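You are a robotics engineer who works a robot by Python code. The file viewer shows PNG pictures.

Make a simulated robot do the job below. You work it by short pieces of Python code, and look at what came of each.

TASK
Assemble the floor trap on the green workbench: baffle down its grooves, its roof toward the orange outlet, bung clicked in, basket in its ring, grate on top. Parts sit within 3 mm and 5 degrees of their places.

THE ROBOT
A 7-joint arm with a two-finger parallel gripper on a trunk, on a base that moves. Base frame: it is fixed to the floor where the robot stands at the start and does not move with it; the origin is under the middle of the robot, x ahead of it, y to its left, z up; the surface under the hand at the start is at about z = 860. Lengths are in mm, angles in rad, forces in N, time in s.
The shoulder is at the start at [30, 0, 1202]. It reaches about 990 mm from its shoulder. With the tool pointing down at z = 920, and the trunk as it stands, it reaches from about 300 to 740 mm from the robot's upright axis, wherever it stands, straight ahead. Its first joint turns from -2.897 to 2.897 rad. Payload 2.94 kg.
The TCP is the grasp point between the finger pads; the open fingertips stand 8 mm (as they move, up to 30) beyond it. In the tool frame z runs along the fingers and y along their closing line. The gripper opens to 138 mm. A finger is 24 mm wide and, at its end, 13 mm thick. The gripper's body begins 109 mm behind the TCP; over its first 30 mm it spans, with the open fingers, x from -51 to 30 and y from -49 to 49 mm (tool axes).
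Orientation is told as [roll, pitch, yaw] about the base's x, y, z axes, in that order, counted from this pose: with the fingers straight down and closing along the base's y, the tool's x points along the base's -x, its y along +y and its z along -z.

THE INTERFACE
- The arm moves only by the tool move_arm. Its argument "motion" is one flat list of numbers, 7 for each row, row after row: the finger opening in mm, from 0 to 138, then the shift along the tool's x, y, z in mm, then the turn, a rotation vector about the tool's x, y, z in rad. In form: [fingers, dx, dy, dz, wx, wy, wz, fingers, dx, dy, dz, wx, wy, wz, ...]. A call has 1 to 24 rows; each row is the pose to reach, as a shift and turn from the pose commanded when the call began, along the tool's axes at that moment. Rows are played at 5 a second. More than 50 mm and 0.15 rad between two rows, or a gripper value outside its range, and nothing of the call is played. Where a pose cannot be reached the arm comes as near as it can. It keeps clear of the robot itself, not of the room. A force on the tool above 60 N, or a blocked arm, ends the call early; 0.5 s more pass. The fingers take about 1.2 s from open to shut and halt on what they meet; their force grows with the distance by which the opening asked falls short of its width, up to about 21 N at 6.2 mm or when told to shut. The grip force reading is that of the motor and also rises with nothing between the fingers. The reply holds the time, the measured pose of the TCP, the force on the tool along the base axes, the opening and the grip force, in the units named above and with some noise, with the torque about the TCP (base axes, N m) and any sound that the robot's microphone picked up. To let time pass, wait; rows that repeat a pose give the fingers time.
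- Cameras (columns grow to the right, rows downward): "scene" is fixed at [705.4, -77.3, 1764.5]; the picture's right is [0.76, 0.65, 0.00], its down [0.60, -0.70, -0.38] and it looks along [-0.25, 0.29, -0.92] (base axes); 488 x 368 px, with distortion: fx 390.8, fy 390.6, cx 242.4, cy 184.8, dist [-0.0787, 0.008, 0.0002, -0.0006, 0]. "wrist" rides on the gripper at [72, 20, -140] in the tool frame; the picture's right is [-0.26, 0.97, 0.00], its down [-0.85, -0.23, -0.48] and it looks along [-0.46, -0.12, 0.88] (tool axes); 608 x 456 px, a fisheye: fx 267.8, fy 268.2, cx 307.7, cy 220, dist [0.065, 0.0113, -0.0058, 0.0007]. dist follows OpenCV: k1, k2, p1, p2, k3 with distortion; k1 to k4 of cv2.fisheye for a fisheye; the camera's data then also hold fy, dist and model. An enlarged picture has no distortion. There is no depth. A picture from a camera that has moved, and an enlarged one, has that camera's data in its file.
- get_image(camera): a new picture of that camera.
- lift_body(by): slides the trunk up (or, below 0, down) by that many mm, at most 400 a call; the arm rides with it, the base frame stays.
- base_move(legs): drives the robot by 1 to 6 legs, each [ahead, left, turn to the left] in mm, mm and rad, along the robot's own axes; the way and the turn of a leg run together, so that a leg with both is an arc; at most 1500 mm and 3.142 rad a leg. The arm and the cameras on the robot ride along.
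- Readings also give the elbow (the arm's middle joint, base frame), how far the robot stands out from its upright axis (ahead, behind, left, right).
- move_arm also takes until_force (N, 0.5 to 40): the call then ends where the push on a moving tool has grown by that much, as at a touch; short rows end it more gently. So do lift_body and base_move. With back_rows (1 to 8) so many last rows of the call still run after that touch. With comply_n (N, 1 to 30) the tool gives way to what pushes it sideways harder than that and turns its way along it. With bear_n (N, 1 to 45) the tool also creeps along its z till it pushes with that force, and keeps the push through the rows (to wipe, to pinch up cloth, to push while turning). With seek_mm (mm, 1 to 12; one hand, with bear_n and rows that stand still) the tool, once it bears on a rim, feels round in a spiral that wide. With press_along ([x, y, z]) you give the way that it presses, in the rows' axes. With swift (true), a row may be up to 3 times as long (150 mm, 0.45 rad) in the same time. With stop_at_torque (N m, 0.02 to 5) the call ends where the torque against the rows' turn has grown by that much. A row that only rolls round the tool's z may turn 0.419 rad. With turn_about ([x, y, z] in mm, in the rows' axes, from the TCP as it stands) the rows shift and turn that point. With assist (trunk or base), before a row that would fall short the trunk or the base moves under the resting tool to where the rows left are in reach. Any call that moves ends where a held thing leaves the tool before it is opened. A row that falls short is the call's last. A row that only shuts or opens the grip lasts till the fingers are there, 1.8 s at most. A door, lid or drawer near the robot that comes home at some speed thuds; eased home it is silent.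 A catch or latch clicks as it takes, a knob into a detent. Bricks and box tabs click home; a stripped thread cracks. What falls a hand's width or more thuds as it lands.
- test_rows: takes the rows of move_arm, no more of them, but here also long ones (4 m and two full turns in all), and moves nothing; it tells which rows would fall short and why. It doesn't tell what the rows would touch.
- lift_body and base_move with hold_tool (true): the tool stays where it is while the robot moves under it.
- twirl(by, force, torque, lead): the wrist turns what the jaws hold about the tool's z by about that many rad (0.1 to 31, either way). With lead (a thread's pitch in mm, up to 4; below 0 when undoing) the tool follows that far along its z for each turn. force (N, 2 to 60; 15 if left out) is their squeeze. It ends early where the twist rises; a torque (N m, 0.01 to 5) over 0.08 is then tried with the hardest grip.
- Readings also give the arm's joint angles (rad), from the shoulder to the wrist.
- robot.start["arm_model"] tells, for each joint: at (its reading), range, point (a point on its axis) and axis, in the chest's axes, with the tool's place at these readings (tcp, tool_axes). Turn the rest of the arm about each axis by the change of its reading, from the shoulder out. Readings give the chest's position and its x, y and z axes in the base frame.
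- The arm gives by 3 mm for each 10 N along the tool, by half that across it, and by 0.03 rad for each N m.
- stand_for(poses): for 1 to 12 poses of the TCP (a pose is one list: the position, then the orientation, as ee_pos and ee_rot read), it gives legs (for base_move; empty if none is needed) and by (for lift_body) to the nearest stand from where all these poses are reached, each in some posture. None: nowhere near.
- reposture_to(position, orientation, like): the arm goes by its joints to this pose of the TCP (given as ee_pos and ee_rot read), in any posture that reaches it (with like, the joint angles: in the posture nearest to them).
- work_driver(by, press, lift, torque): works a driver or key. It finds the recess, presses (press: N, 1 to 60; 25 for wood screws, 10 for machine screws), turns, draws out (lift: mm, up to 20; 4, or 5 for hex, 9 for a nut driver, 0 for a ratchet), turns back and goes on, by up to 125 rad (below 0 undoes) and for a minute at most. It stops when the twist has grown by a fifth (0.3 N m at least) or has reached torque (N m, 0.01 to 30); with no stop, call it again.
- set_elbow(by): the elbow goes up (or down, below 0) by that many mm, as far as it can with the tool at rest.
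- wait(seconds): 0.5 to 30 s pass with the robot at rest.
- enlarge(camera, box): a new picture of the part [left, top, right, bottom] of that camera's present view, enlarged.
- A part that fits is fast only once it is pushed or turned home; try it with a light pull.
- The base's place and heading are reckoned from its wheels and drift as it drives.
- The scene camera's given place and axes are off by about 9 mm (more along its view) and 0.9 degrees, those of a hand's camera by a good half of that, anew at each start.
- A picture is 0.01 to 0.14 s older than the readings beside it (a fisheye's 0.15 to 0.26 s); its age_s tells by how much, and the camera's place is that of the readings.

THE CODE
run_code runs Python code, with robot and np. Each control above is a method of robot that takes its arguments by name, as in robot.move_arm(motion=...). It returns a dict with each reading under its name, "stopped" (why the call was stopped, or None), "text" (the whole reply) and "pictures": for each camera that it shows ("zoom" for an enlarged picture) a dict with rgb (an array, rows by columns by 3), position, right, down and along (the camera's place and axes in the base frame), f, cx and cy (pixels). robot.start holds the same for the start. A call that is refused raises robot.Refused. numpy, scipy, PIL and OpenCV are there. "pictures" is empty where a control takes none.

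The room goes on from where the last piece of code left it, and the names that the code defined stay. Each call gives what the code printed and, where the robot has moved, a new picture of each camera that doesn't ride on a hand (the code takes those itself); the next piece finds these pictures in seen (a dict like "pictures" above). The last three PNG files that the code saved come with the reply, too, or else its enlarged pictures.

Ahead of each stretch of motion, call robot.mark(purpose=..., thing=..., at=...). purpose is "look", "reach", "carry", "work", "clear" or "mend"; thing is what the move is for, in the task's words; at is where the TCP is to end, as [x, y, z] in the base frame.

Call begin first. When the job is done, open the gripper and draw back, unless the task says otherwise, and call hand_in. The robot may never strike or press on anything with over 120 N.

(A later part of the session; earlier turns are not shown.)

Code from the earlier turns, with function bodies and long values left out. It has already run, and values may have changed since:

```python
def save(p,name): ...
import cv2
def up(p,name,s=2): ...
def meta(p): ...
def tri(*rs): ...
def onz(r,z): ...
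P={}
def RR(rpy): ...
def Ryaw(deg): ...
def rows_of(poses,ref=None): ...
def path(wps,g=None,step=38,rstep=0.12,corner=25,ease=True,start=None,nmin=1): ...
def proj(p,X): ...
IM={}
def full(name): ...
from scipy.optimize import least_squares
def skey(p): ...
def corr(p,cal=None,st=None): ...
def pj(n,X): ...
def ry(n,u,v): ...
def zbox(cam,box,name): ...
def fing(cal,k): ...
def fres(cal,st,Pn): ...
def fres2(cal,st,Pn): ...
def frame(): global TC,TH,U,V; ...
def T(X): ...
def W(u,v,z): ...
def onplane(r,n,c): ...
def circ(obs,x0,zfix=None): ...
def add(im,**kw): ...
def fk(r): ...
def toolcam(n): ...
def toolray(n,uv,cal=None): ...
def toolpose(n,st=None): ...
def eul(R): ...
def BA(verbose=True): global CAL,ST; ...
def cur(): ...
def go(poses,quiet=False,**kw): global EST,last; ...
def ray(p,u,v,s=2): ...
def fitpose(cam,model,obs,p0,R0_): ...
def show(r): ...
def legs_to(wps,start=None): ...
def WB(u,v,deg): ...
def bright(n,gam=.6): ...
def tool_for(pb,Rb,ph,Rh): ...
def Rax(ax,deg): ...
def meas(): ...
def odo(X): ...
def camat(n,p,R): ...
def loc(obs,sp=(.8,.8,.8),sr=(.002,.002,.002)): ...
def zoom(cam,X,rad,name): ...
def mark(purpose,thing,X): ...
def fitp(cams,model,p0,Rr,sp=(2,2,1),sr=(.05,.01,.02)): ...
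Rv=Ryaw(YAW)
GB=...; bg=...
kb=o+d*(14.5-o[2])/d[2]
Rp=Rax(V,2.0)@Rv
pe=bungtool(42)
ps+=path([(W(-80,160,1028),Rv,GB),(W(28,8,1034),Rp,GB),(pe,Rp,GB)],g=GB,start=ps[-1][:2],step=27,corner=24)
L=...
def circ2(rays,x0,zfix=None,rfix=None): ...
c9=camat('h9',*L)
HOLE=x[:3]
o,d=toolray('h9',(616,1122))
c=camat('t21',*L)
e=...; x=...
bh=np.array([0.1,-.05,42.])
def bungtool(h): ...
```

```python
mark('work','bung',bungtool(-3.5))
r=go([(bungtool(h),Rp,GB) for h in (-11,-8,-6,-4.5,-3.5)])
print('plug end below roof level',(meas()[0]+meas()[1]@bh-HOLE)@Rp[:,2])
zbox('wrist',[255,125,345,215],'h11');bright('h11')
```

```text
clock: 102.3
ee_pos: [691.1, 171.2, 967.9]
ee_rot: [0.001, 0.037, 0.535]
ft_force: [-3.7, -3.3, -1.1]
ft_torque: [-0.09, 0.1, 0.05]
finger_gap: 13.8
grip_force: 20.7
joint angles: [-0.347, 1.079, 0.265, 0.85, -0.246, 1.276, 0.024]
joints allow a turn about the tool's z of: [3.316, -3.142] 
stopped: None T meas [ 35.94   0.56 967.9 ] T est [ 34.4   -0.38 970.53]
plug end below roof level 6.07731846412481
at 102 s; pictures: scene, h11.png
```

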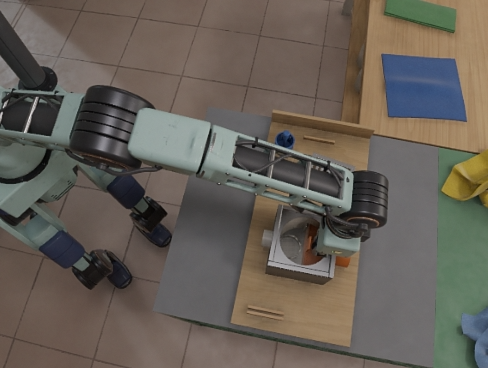

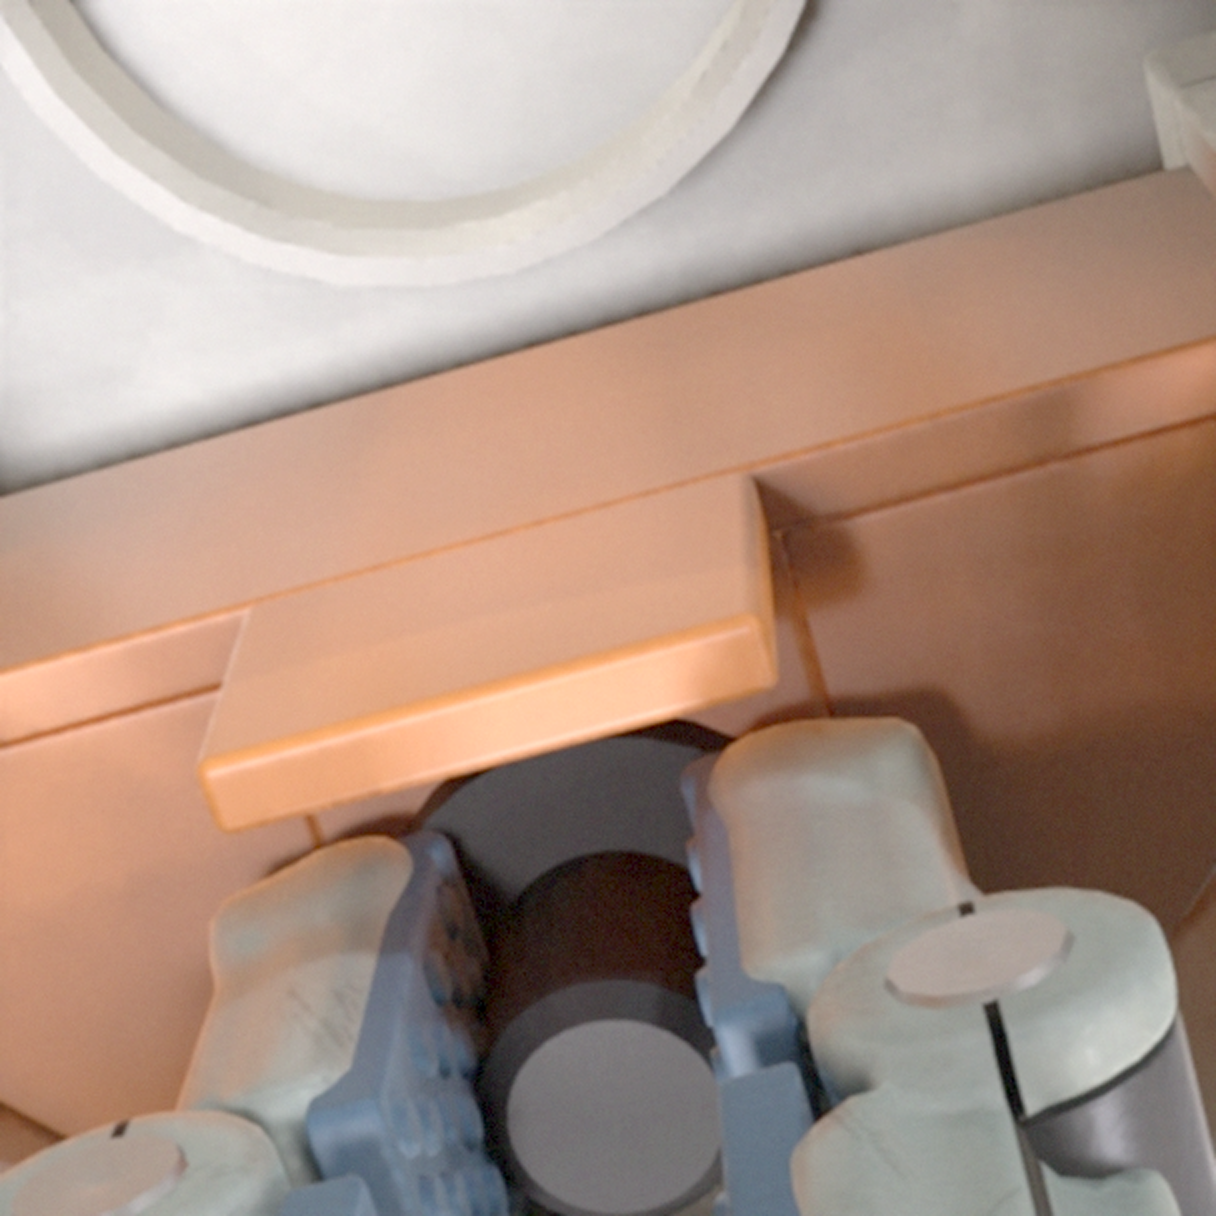

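```python
sh=-.8*U-.15*V
r=go([(bungtool(h)+sh*k,Rp,GB) for h,k in ((-2.3,.7),(-1,1))],until_force=5)
print('plug end below roof level',(meas()[0]+meas()[1]@bh-HOLE)@Rp[:,2])
zbox('wrist',[255,125,345,215],'h12');bright('h12')
```

```text
clock: 103.0
ee_pos: [691.7, 171.6, 970.3]
ee_rot: [0.0, 0.036, 0.536]
ft_force: [-2.4, -1.8, -0.9]
ft_torque: [-0.06, 0.08, -0.03]
finger_gap: 13.8
grip_force: 20.2
joint angles: [-0.347, 1.072, 0.265, 0.853, -0.244, 1.274, 0.023]
joints allow a turn about the tool's z of: [3.316, -3.316] 
stopped: None T meas [ 36.66   0.59 970.3 ] T est [ 33.69  -0.53 973.03]
plug end below roof level 3.6537856228833836
at 103 s; pictures: scene, h12.png
```

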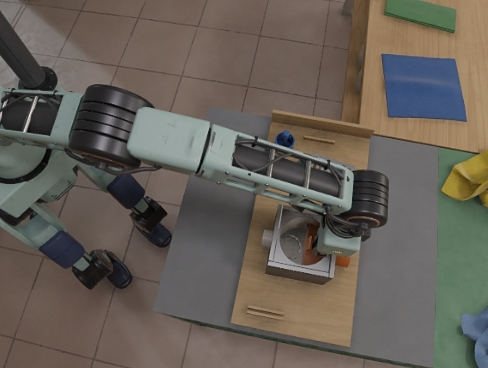

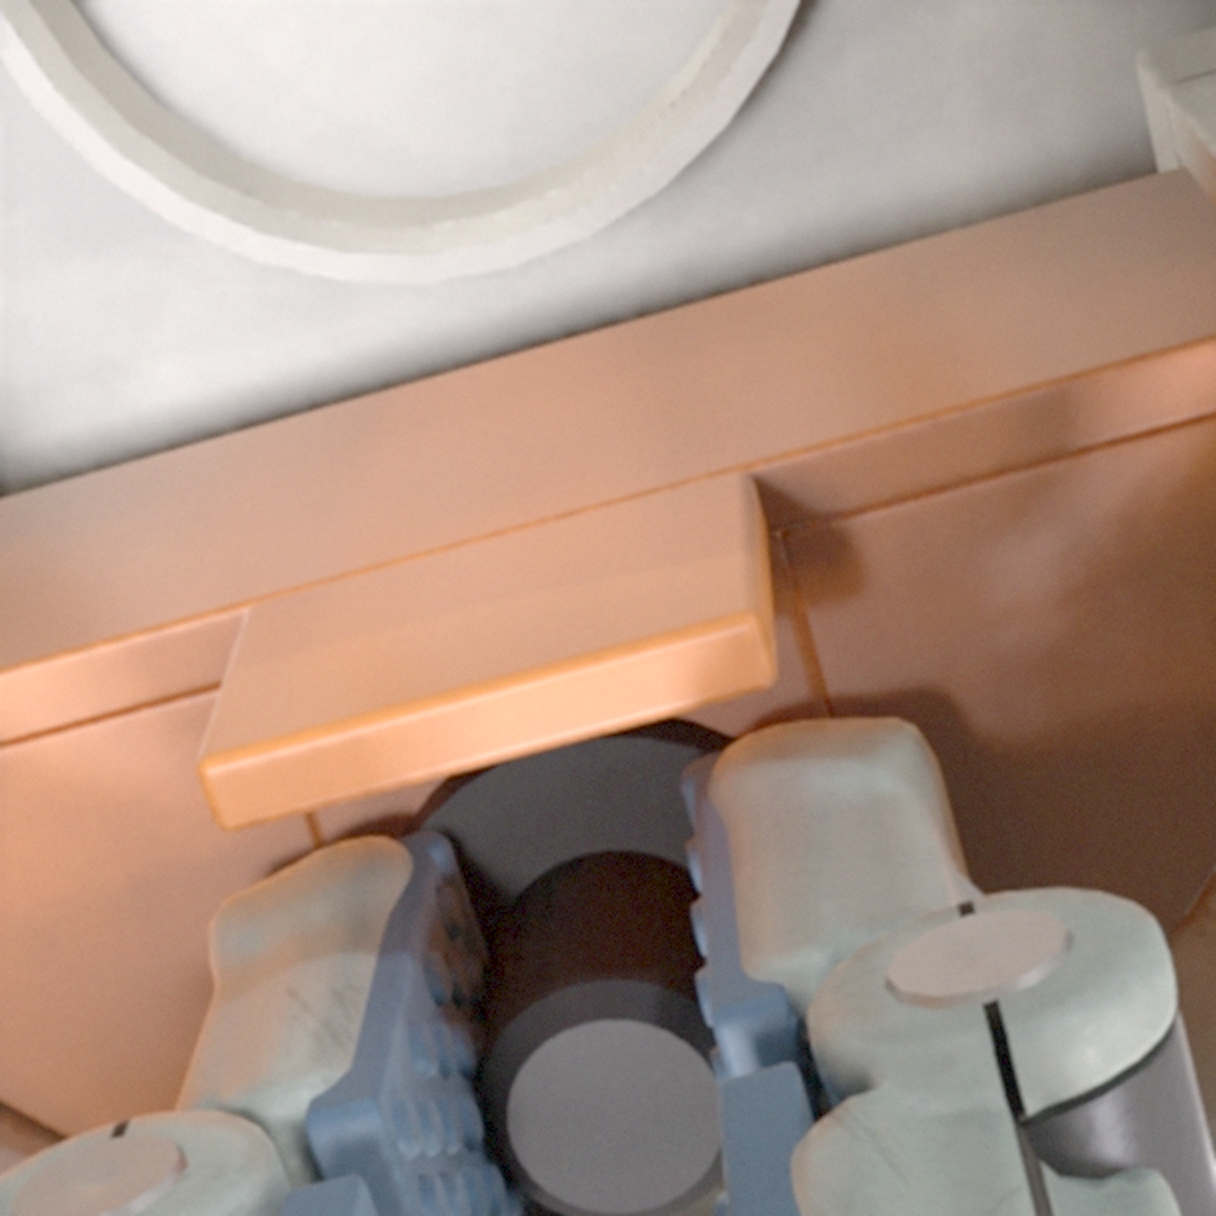

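```python
sh=-1.5*U-.15*V
pc=bungtool(-5.5)+sh
mark('work','bung',pc)
r=go([(bungtool(-3.5)+sh,Rp,GB),(pc,Rp,GB),(pc,Rp,19.5)])
kg=W(-76.1,254.3,960.5)
ps=[(pc+[0,0,8],Rp,19.5),(pc+[0,0,26],Rp,19.5),(pc+[0,0,44],Rp,19.5)]
ps+=path([(pc+[0,0,56]+12*V,Rp,24),(W(-70,240,1018),Rv,32),(kg+[0,0,35],Rv,32)],g=19.5,start=ps[-1][:2],step=32,corner=18)
mark('reach','basket',kg);r=go(ps)
zoom('wrist',W(-50,225,905),100,'k23');zbox('scene',[262,200,344,288],'s23');
```

```text
clock: 103.8
ee_pos: [691.3, 171.5, 970.4]
ee_rot: [0.001, 0.031, 0.535]
ft_force: [0.2, -0.4, 3.7]
ft_torque: [0.01, -0.02, 0.01]
finger_gap: 19.3
grip_force: 0.0
joint angles: [-0.346, 1.07, 0.265, 0.866, -0.246, 1.26, 0.024]
joints allow a turn about the tool's z of: [3.316, -3.316] 
stopped: None T meas [ 36.26   0.71 970.4 ] T est [ 32.83  -0.53 968.53]
clock: 107.0
ee_pos: [465.7, 335.0, 993.7]
ee_rot: [-0.002, 0.0, 0.535]
ft_force: [-0.3, -0.1, -0.2]
ft_torque: [-0.03, -0.01, 0.01]
finger_gap: 30.7
grip_force: 0.0
joint angles: [-0.712, 0.773, 0.283, 1.367, -0.23, 1.037, 0.503]
joints allow a turn about the tool's z of: [3.142, -4.014] 
stopped: None T meas [-74.41 256.41 993.7 ] T est [-76.1 254.3 995.5]
at 107 s; pictures: scene, k23.png, s23.png
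```

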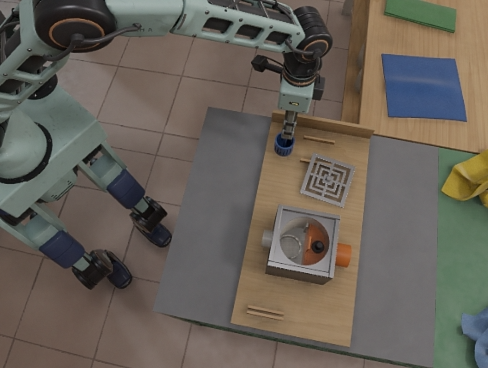

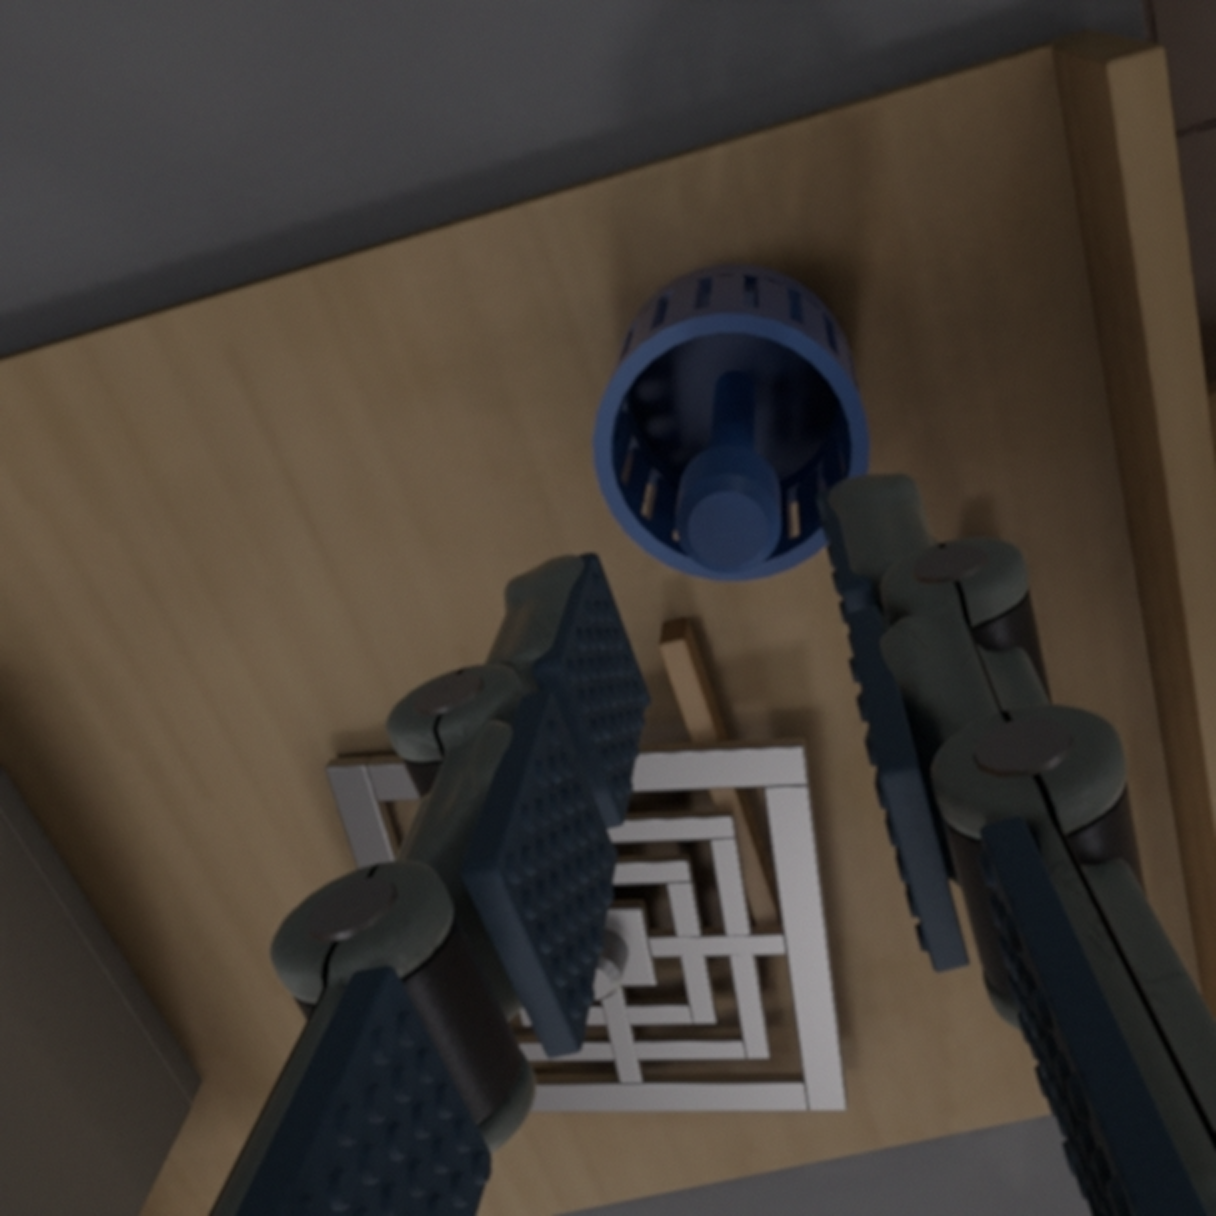

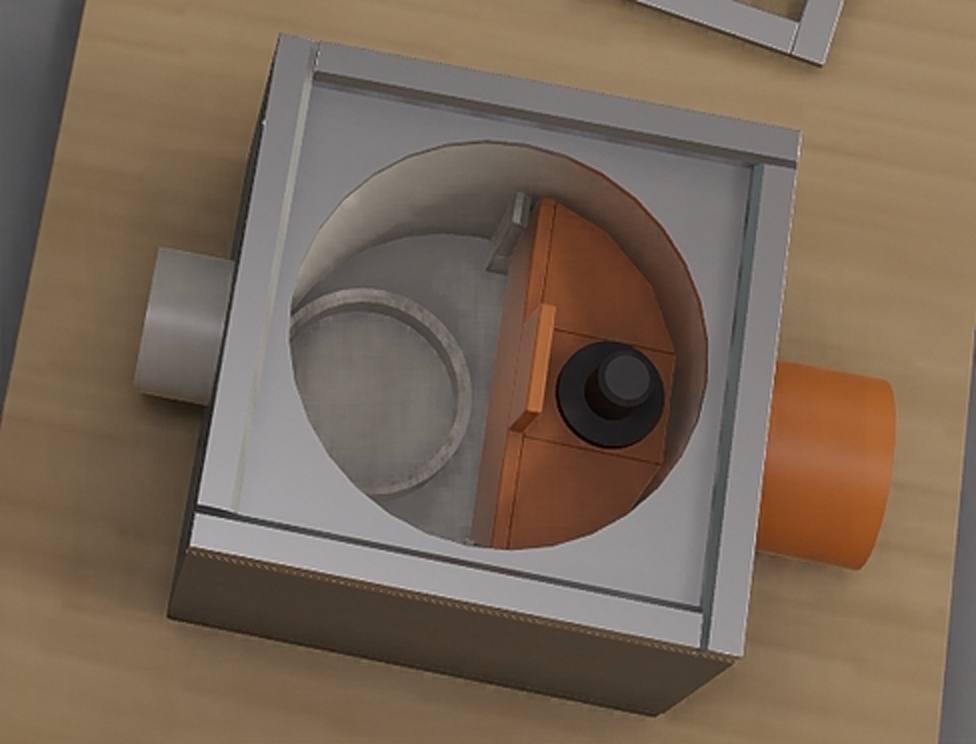

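```python
def gray(n): return cv2.cvtColor(np.asarray(IM[n]['rgb']).astype(np.uint8),cv2.COLOR_RGB2GRAY).astype(np.float32)
def chroma(n): a=np.asarray(IM[n]['rgb']).astype(np.float32);return (a[...,0]-a[...,2])/(a.sum(2)+1)
def shift(a,b,box,f=chroma):
    l,t,r_,bt=[v//2 for v in box];A=cv2.resize(f(a),None,fx=8,fy=8,interpolation=cv2.INTER_CUBIC);B=cv2.resize(f(b),None,fx=8,fy=8,interpolation=cv2.INTER_CUBIC)
    m=cv2.matchTemplate(B[t*8-32:bt*8+32,l*8-32:r_*8+32],A[t*8:bt*8,l*8:r_*8],cv2.TM_CCOEFF_NORMED);_,mx,_,lc=cv2.minMaxLoc(m);return (np.array(lc)-32)/4,round(mx,3)
print('baffle end',shift('s20','s23',(530,190,620,260)),'tab',shift('s20','s23',(505,295,558,440),gray),'rim',shift('s20','s23',(270,25,340,100),gray))
print('px per mm up',pj('s23',W(10,48,934))-pj('s23',W(10,48,933)))
P['Bb']=np.r_[P['B'][:2],P['Db'][2]]
L=loc({'k23':dict(bask=(728,529),g4=(328,767),g1=(805,747),g2=(846,1110),Bb=(202,1080),ra=(685,637),rb=(659,644))},sp=(2,2,.8),sr=(.002,.002,.004))
```

```text
baffle end (array([ 0.75, -1.25]), 0.987) tab (array([ 1.  , -1.75]), 0.873) rim (array([0.25, 0.25]), 0.964)
px per mm up [[ 0.6  -1.07]]
loc [ 0.33 -1.35  1.49] [-1.11 -2.72  2.99] res [-0.4 -0.7 -2.8  0.7 -1.2 -0.4  0.  -0.3  0.3  1.   1.8  1.   2.2 -0.4]
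tool T [-73.76 254.75 996.09] [-0.44 -0.1  29.41]
at 107 s; pictures: none, as the robot has not moved
```

```python
EST=L;GK=10.5;mark('reach','basket',kg)
ps=path([(kg+[0,0,20],Rv,30),(kg,Rv,30)],g=30,step=12,corner=8)
r=go(ps+[(kg,Rv,GK)])
zbox('wrist',[255,110,355,210],'h13')
if not r['stopped'] and 13<r['finger_gap']<19:
    pe=W(-24.8,-.1,1071);mark('carry','basket',W(-24.8,-.1,973.5))
    ps=[(kg+[0,0,6],Rv,GK),(kg+[0,0,22],Rv,GK)]
    ps+=path([(W(-64,195,1084),Rv,GK),(W(-27,12,1088),Rv,GK),(pe,Rv,GK)],g=GK,start=ps[-1][:2],step=27,corner=24)
    r=go(ps)
    zoom('wrist',W(0,0,965),100,'t24');zbox('wrist',[255,110,355,210],'h14');bright('h14');zbox('scene',[262,200,344,288],'s24');
```

```text
clock: 108.8
ee_pos: [464.0, 333.5, 959.0]
ee_rot: [0.007, 0.003, 0.534]
ft_force: [0.0, 1.0, 0.1]
ft_torque: [-0.01, 0.01, 0.0]
finger_gap: 15.9
grip_force: 14.2
joint angles: [-0.691, 0.822, 0.305, 1.398, -0.262, 0.962, 0.524]
joints allow a turn about the tool's z of: [3.142, -4.014] 
stopped: None T meas [-76.63 255.98 959.  ] T est [-76.1 254.3 960.5]
clock: 112.5
ee_pos: [637.6, 140.3, 1067.4]
ee_rot: [0.007, 0.003, 0.534]
ft_force: [0.2, -1.2, -0.2]
ft_torque: [0.01, -0.01, 0.02]
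finger_gap: 15.9
grip_force: 13.4
joint angles: [-0.281, 0.737, 0.284, 1.213, -0.194, 1.223, 0.03]
joints allow a turn about the tool's z of: [3.316, -3.316] 
stopped: None T meas [ -25.84    1.26 1067.4 ] T est [ -24.8   -0.1 1071. ]
at 112 s; pictures: scene, t24.png, h14.png, s24.png
```

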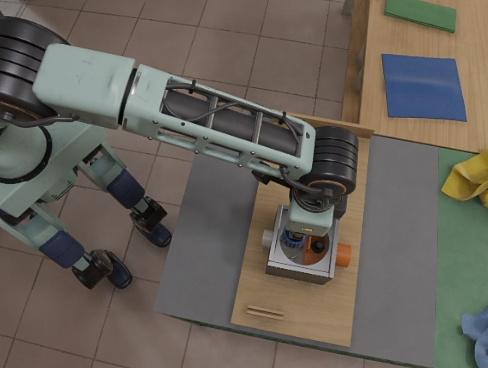

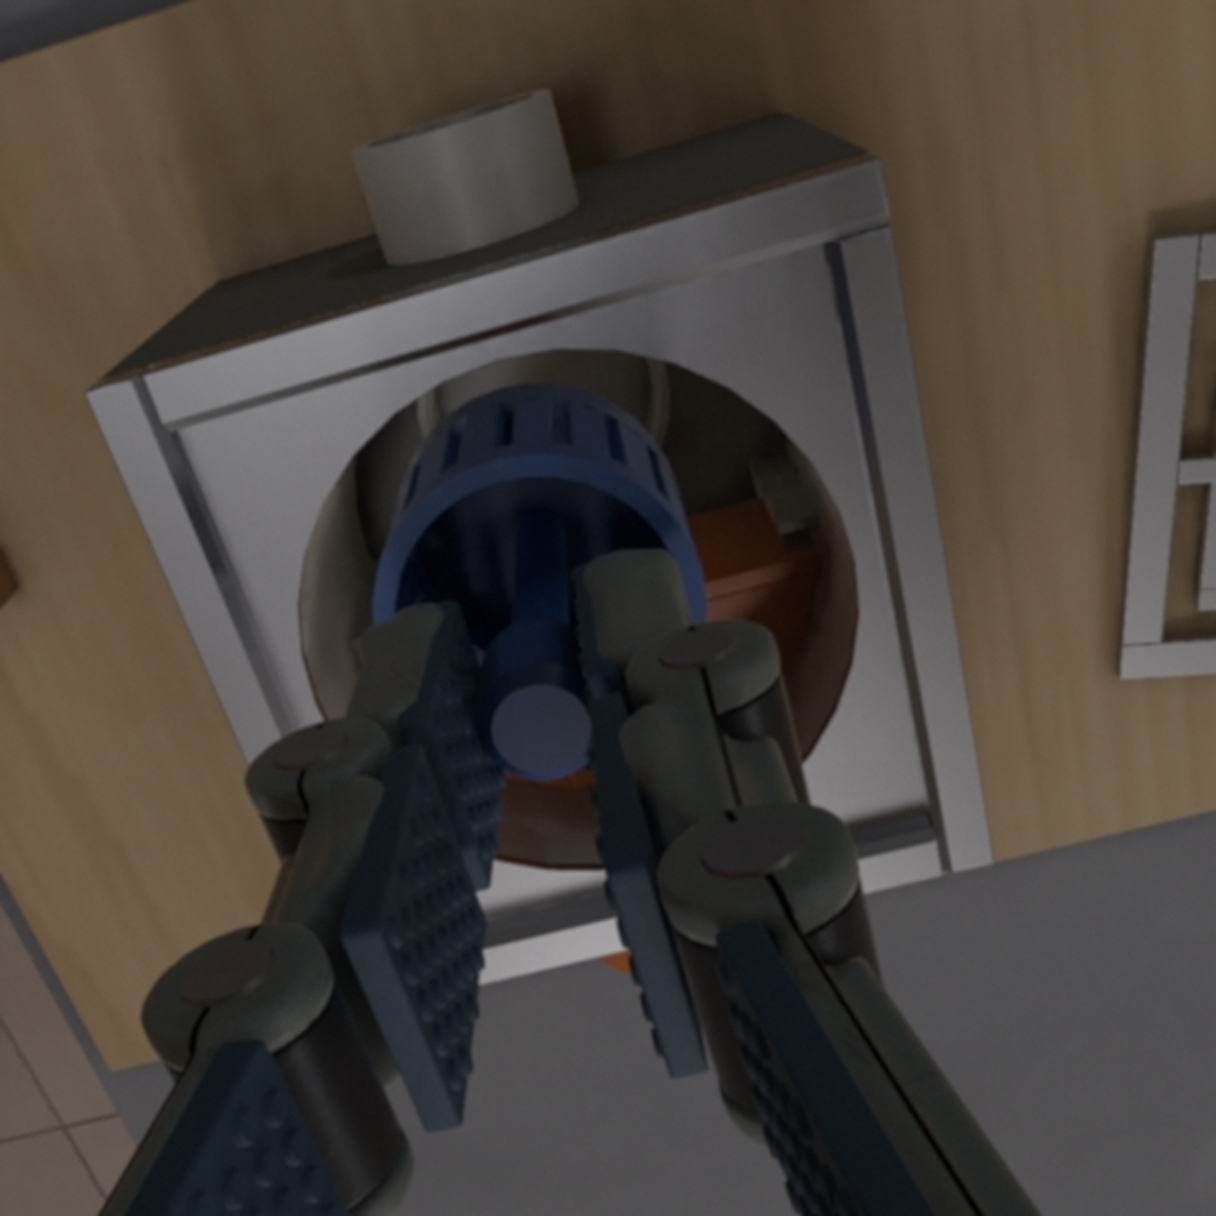

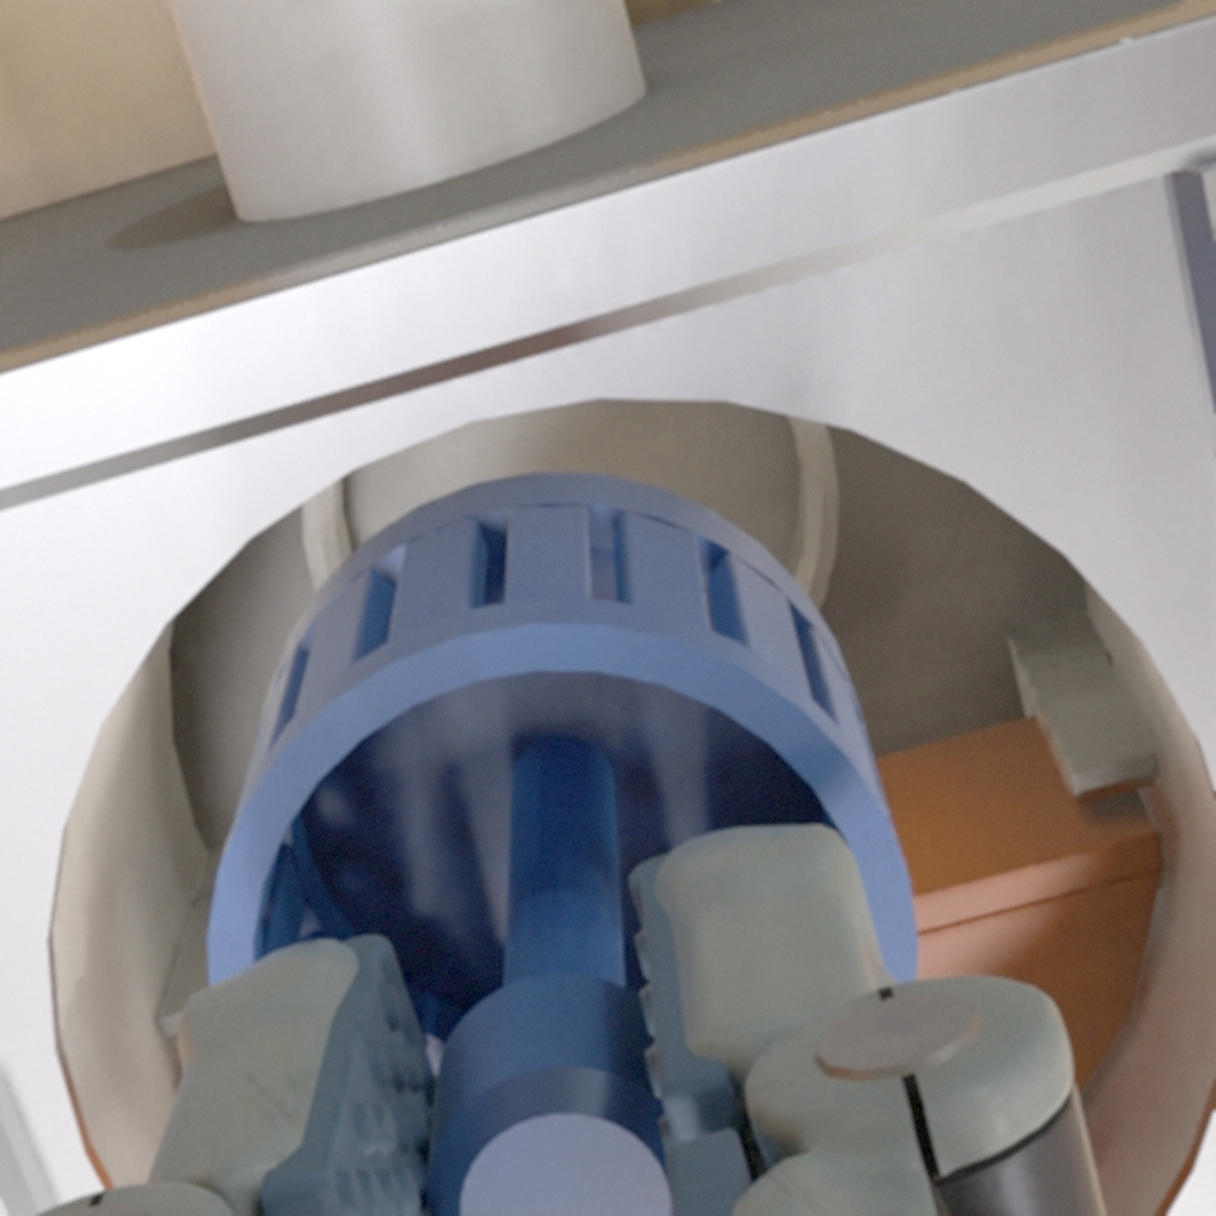

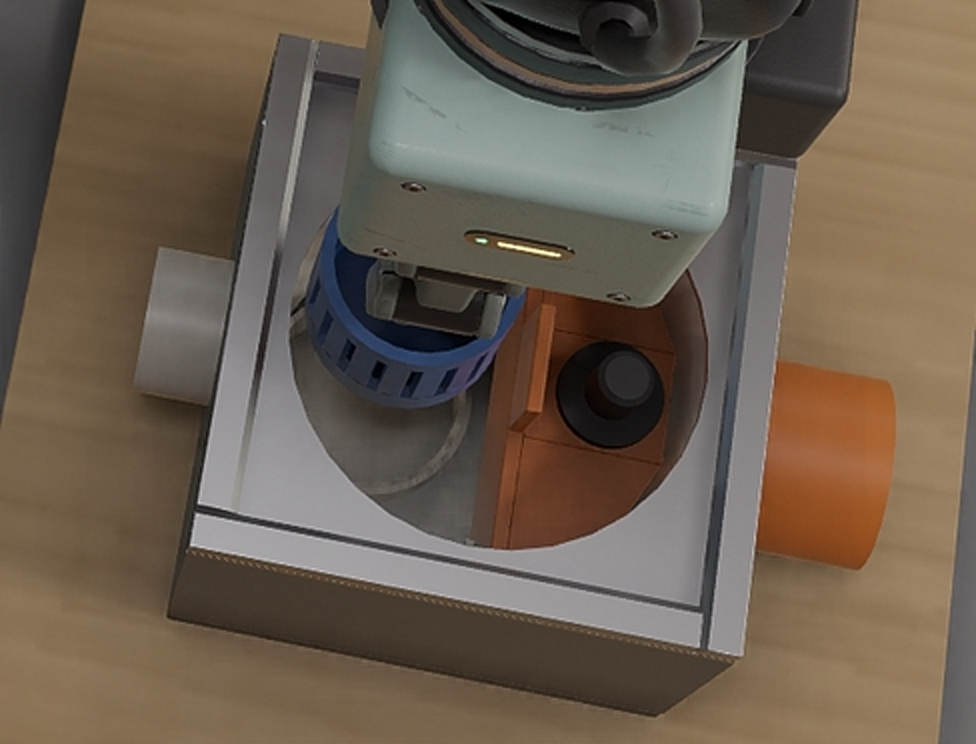

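```python
L=loc({'t24':dict(A=(879,160),B=(993,863),D=(87,393),Ab=(777,111),Db=(219,280),g4=(1153,241),g3=(1120,680))},sp=(2,2,.8),sr=(.002,.002,.004))
bot=[(540,471),(430,499),(345,560),(650,485),(750,540),(800,590)];top=[(550,622),(208,940),(918,945),(330,700),(770,695)]
for nm,pts,z in (('bottom',bot,94.),('top',top,51.8)):
    x,e=circ2([toolray('h14',uv) for uv in pts],[0,0,z,24],zfix=z,rfix=24);print(nm,x,e,T(L[0]+L[1]@x[:3]))
    x,e=circ2([toolray('h14',uv) for uv in pts],[0,0,z,24],zfix=z);print('  free r',x,e)
print('knob',onz(toolray('t24',(542,731)),14.7))
c=camat('h14',*L)
x,e=circ2([ray(c,*uv) for uv in bot]+[ry('s24',*uv) for uv in [(410,408),(350,389),(312,345),(470,388)]],np.r_[W(-25,0,975),24]);print('both',T(x[:3]),x[3],e)
x,e=circ2([ray(c,*uv) for uv in top]+[ry('s24',*uv) for uv in [(425,369),(350,335),(320,265),(500,340)]],np.r_[W(-25,0,1017),24]);print('both top',T(x[:3]),x[3],e)
print('ring sides',T(onz(ray(c,302,520),890)),T(onz(ray(c,841,495),890)))
```

```text
loc [-0.3  -0.9  -0.03] [1.1  0.43 1.9 ] res [-1.   0.1  0.1 -1.  -0.9 -0.4  2.6  1.7 -1.3  0.8  1.4  0.8 -0.6 -2.1]
tool T [ -26.7     0.54 1067.65] [ 0.38  0.16 29.35]
bottom [-2.2  -1.66 94.   24.  ] 0.09571350276031154 [-24.77  -0.49 973.63]
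  free r [-1.83 -1.52 94.   23.67] 0.07141857229688853
top [-2.16 -1.05 51.8  24.  ] 0.3646050120554598 [ -24.69   -0.17 1015.84]
  free r [-2.44 -1.13 51.8  24.24] 0.3069877603566802
knob [-2.28 -0.26 14.7 ]
both [-25.15  -0.14 978.84] 24.4374803030195 0.36788692389990274
both top [ -24.96   -0.02 1017.53] 24.03358280173825 0.29471343833246166
ring sides [-31.99 -27.1  890.  ] [-19.24  27.7  890.  ]
at 112 s; pictures: none, as the robot has not moved
```

```python
EST=L;pk,Rk=L;pk=pk+.3*V
def atz(p,z): return np.r_[p[:2],z]
mark('carry','basket',atz(pk,972.5))
r=go([(atz(pk,z),Rk,GK) for z in (1062,1050,1035,1020,1005,995,989,985,981,977,974.5,972.5,971,969.5,968)],until_force=4)
zoom('wrist',W(-10,0,950),90,'t25');zbox('scene',[262,200,344,288],'s25');
```

```text
clock: 117.8
ee_pos: [638.9, 140.6, 972.4]
ee_rot: [0.007, 0.003, 0.534]
ft_force: [1.1, 0.0, 0.7]
ft_torque: [0.02, 0.03, 0.02]
finger_gap: 15.9
grip_force: 13.9
joint angles: [-0.29, 0.845, 0.258, 1.3, -0.216, 1.028, 0.045]
joints allow a turn about the tool's z of: [3.491, -3.491]
stopped in row 15: the force on the tool changed by as much as was asked; the commanded pose now lies on the row's line, as far along as the tool got 
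stopped: stopped in row 15: the force on the tool changed by as much as was asked; the commanded pose now lies on the row's line, as far along as the tool got T meas [-24.57   0.86 972.4 ] T est [-24.57   0.86 972.4 ]
at 118 s; pictures: scene, t25.png, s25.png
```

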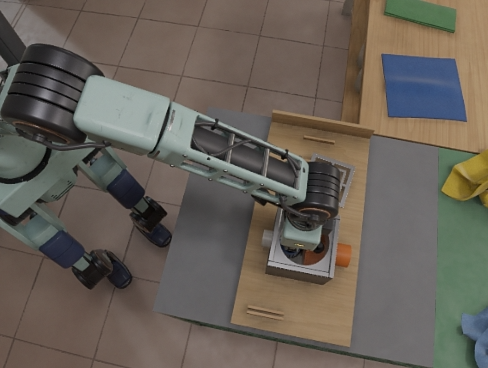

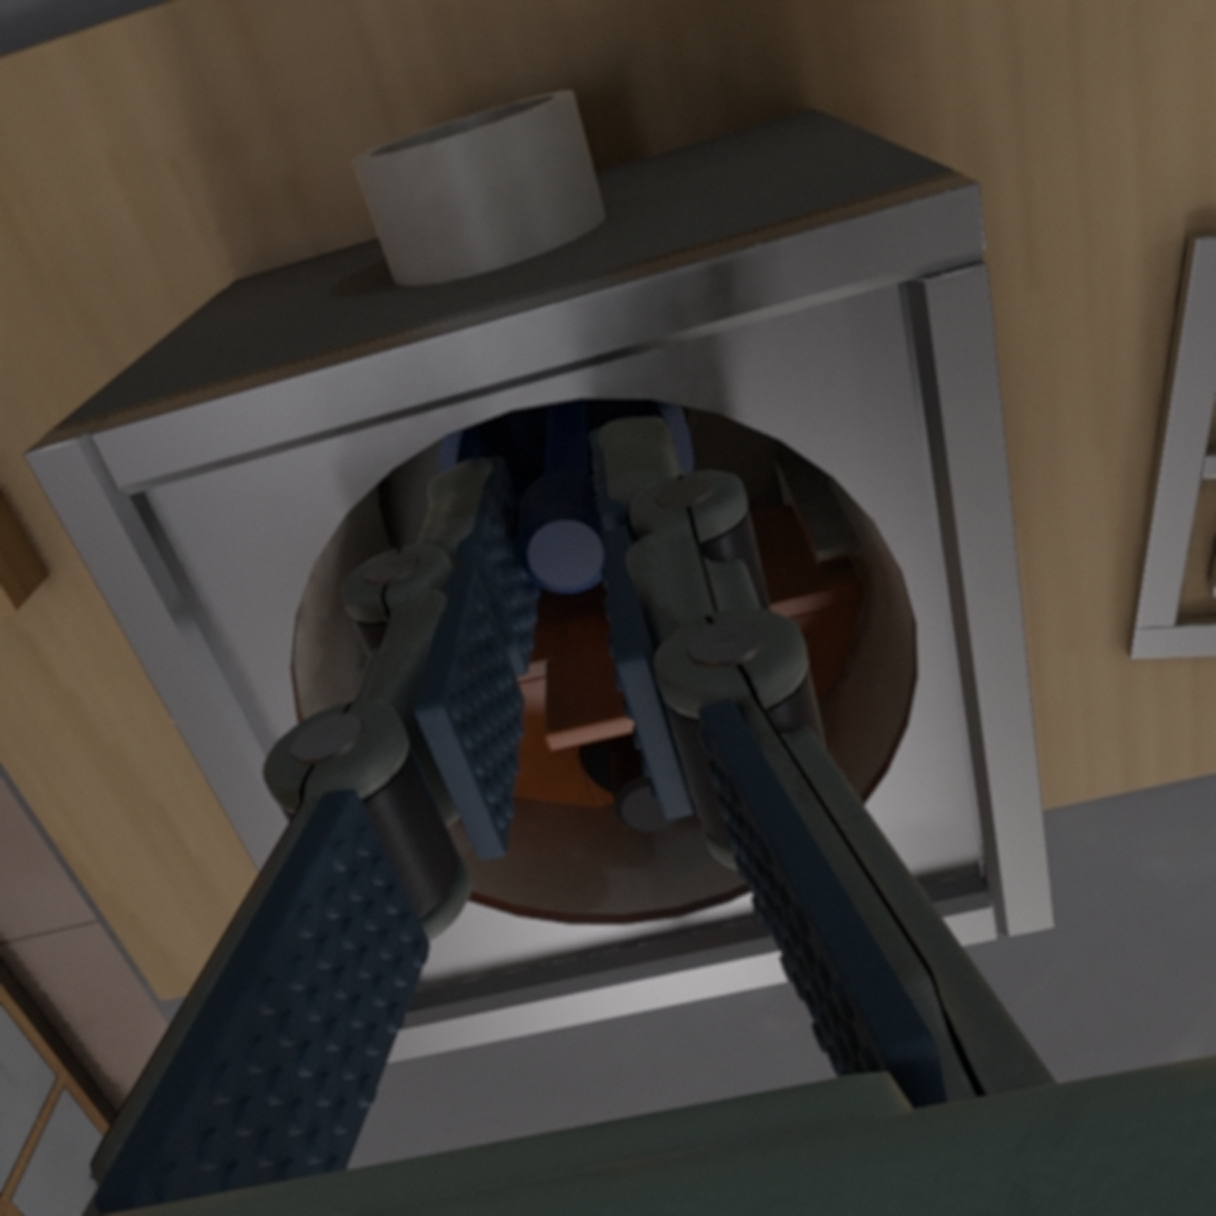

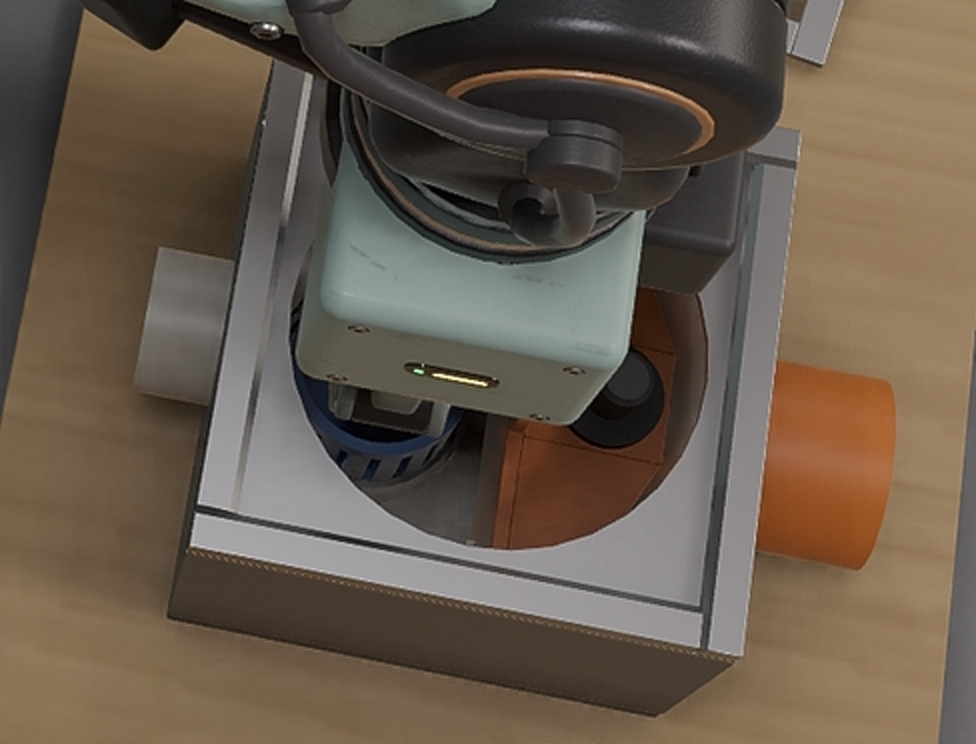

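```python
EST=(atz(pk,972),Rk)
mark('clear','basket',atz(pk,998))
ps=[(atz(pk,972),Rk,22),(atz(pk,980),Rk,22),(atz(pk,993),Rk,22),(W(-20,0,999),Rk,20),(W(-5,0,1000),Rk,13),(W(7,0,998),Rk,13),(W(9.5,0,994),Rk,13)]
r=go(ps,quiet=True);print(r['stopped'],r['ft_force'],r['finger_gap'])
if not r['stopped']:
    mark('work','baffle',W(9.5,0,987.5))
    r=go([(W(9.5,0,z),Rk,13) for z in (991.5,989.5,988,986.5,985,983.5)],until_force=5)
    zbox('scene',[262,200,344,288],'s26');print(shift('s20','s26',(500,450,640,540)),shift('s20','s23',(500,450,640,540)))
    zoom('wrist',W(0,0,950),75,'t26');bright('t26')
```

```text
None [-0.7, 0.2, -0.1] 12.6
clock: 121.7
ee_pos: [671.8, 157.9, 989.8]
ee_rot: [0.005, 0.0, 0.535]
ft_force: [0.5, 0.5, 0.6]
ft_torque: [-0.03, 0.0, 0.0]
finger_gap: 12.6
grip_force: 0.1
joint angles: [-0.318, 0.929, 0.253, 1.082, -0.215, 1.157, 0.028]
joints allow a turn about the tool's z of: [3.316, -3.316]
stopped in row 6: the force on the tool changed by as much as was asked; the commanded pose now lies on the row's line, as far along as the tool got 
stopped: stopped in row 6: the force on the tool changed by as much as was asked; the commanded pose now lies on the row's line, as far along as the tool got T meas [ 12.55  -1.04 989.8 ] T est [ 12.55  -1.04 989.8 ]
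(array([ 0.5, -1. ]), 0.899) (array([ 1.25, -1.  ]), 0.978)
at 122 s; pictures: scene, s26.png, t26.png
```

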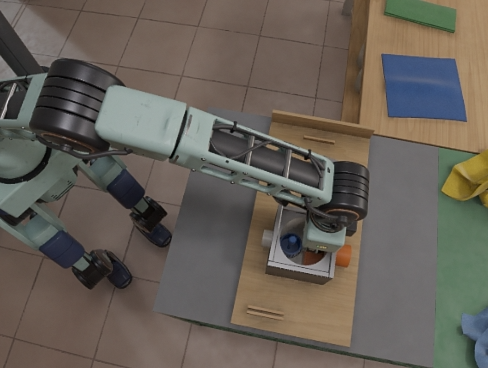

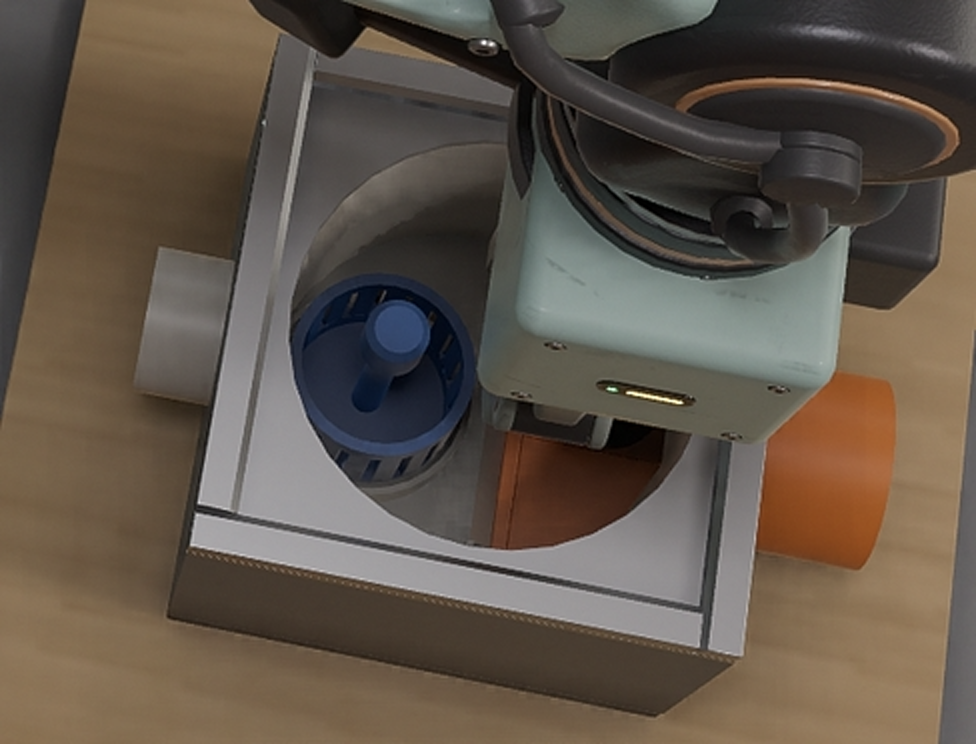

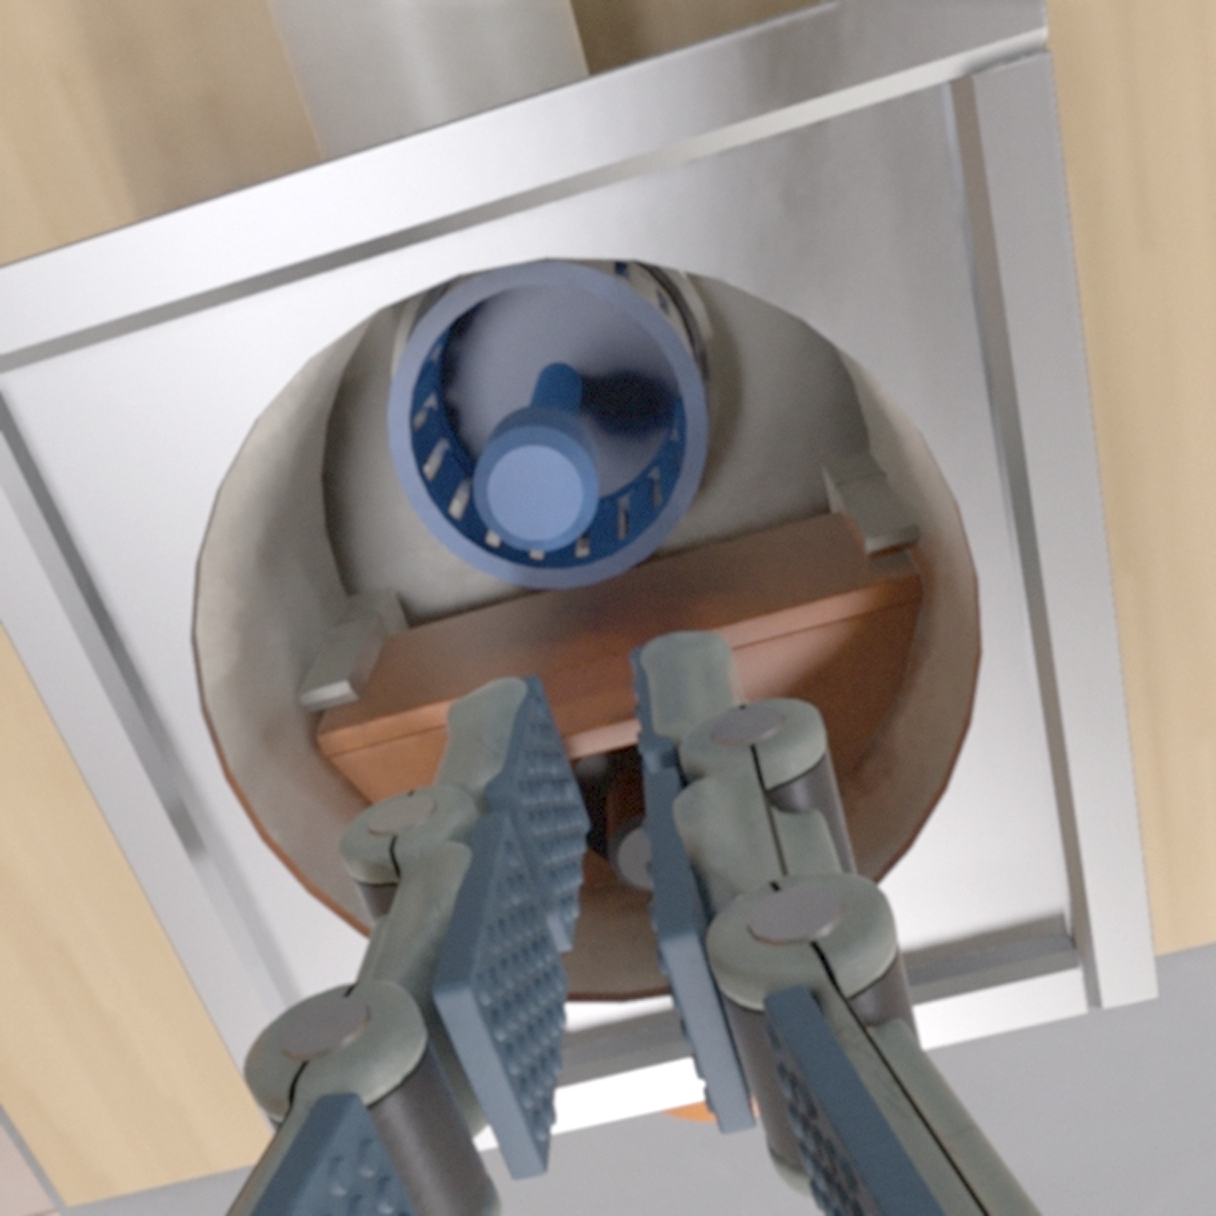

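```python
zoom('wrist',W(8,-42,912),24,'gl');bright('gl');zoom('wrist',W(8,42,912),24,'gr');bright('gr');zoom('wrist',W(0,0,965),100,'t27');
```

```text
at 122 s; pictures: gl.png, gr.png, t27.png
```

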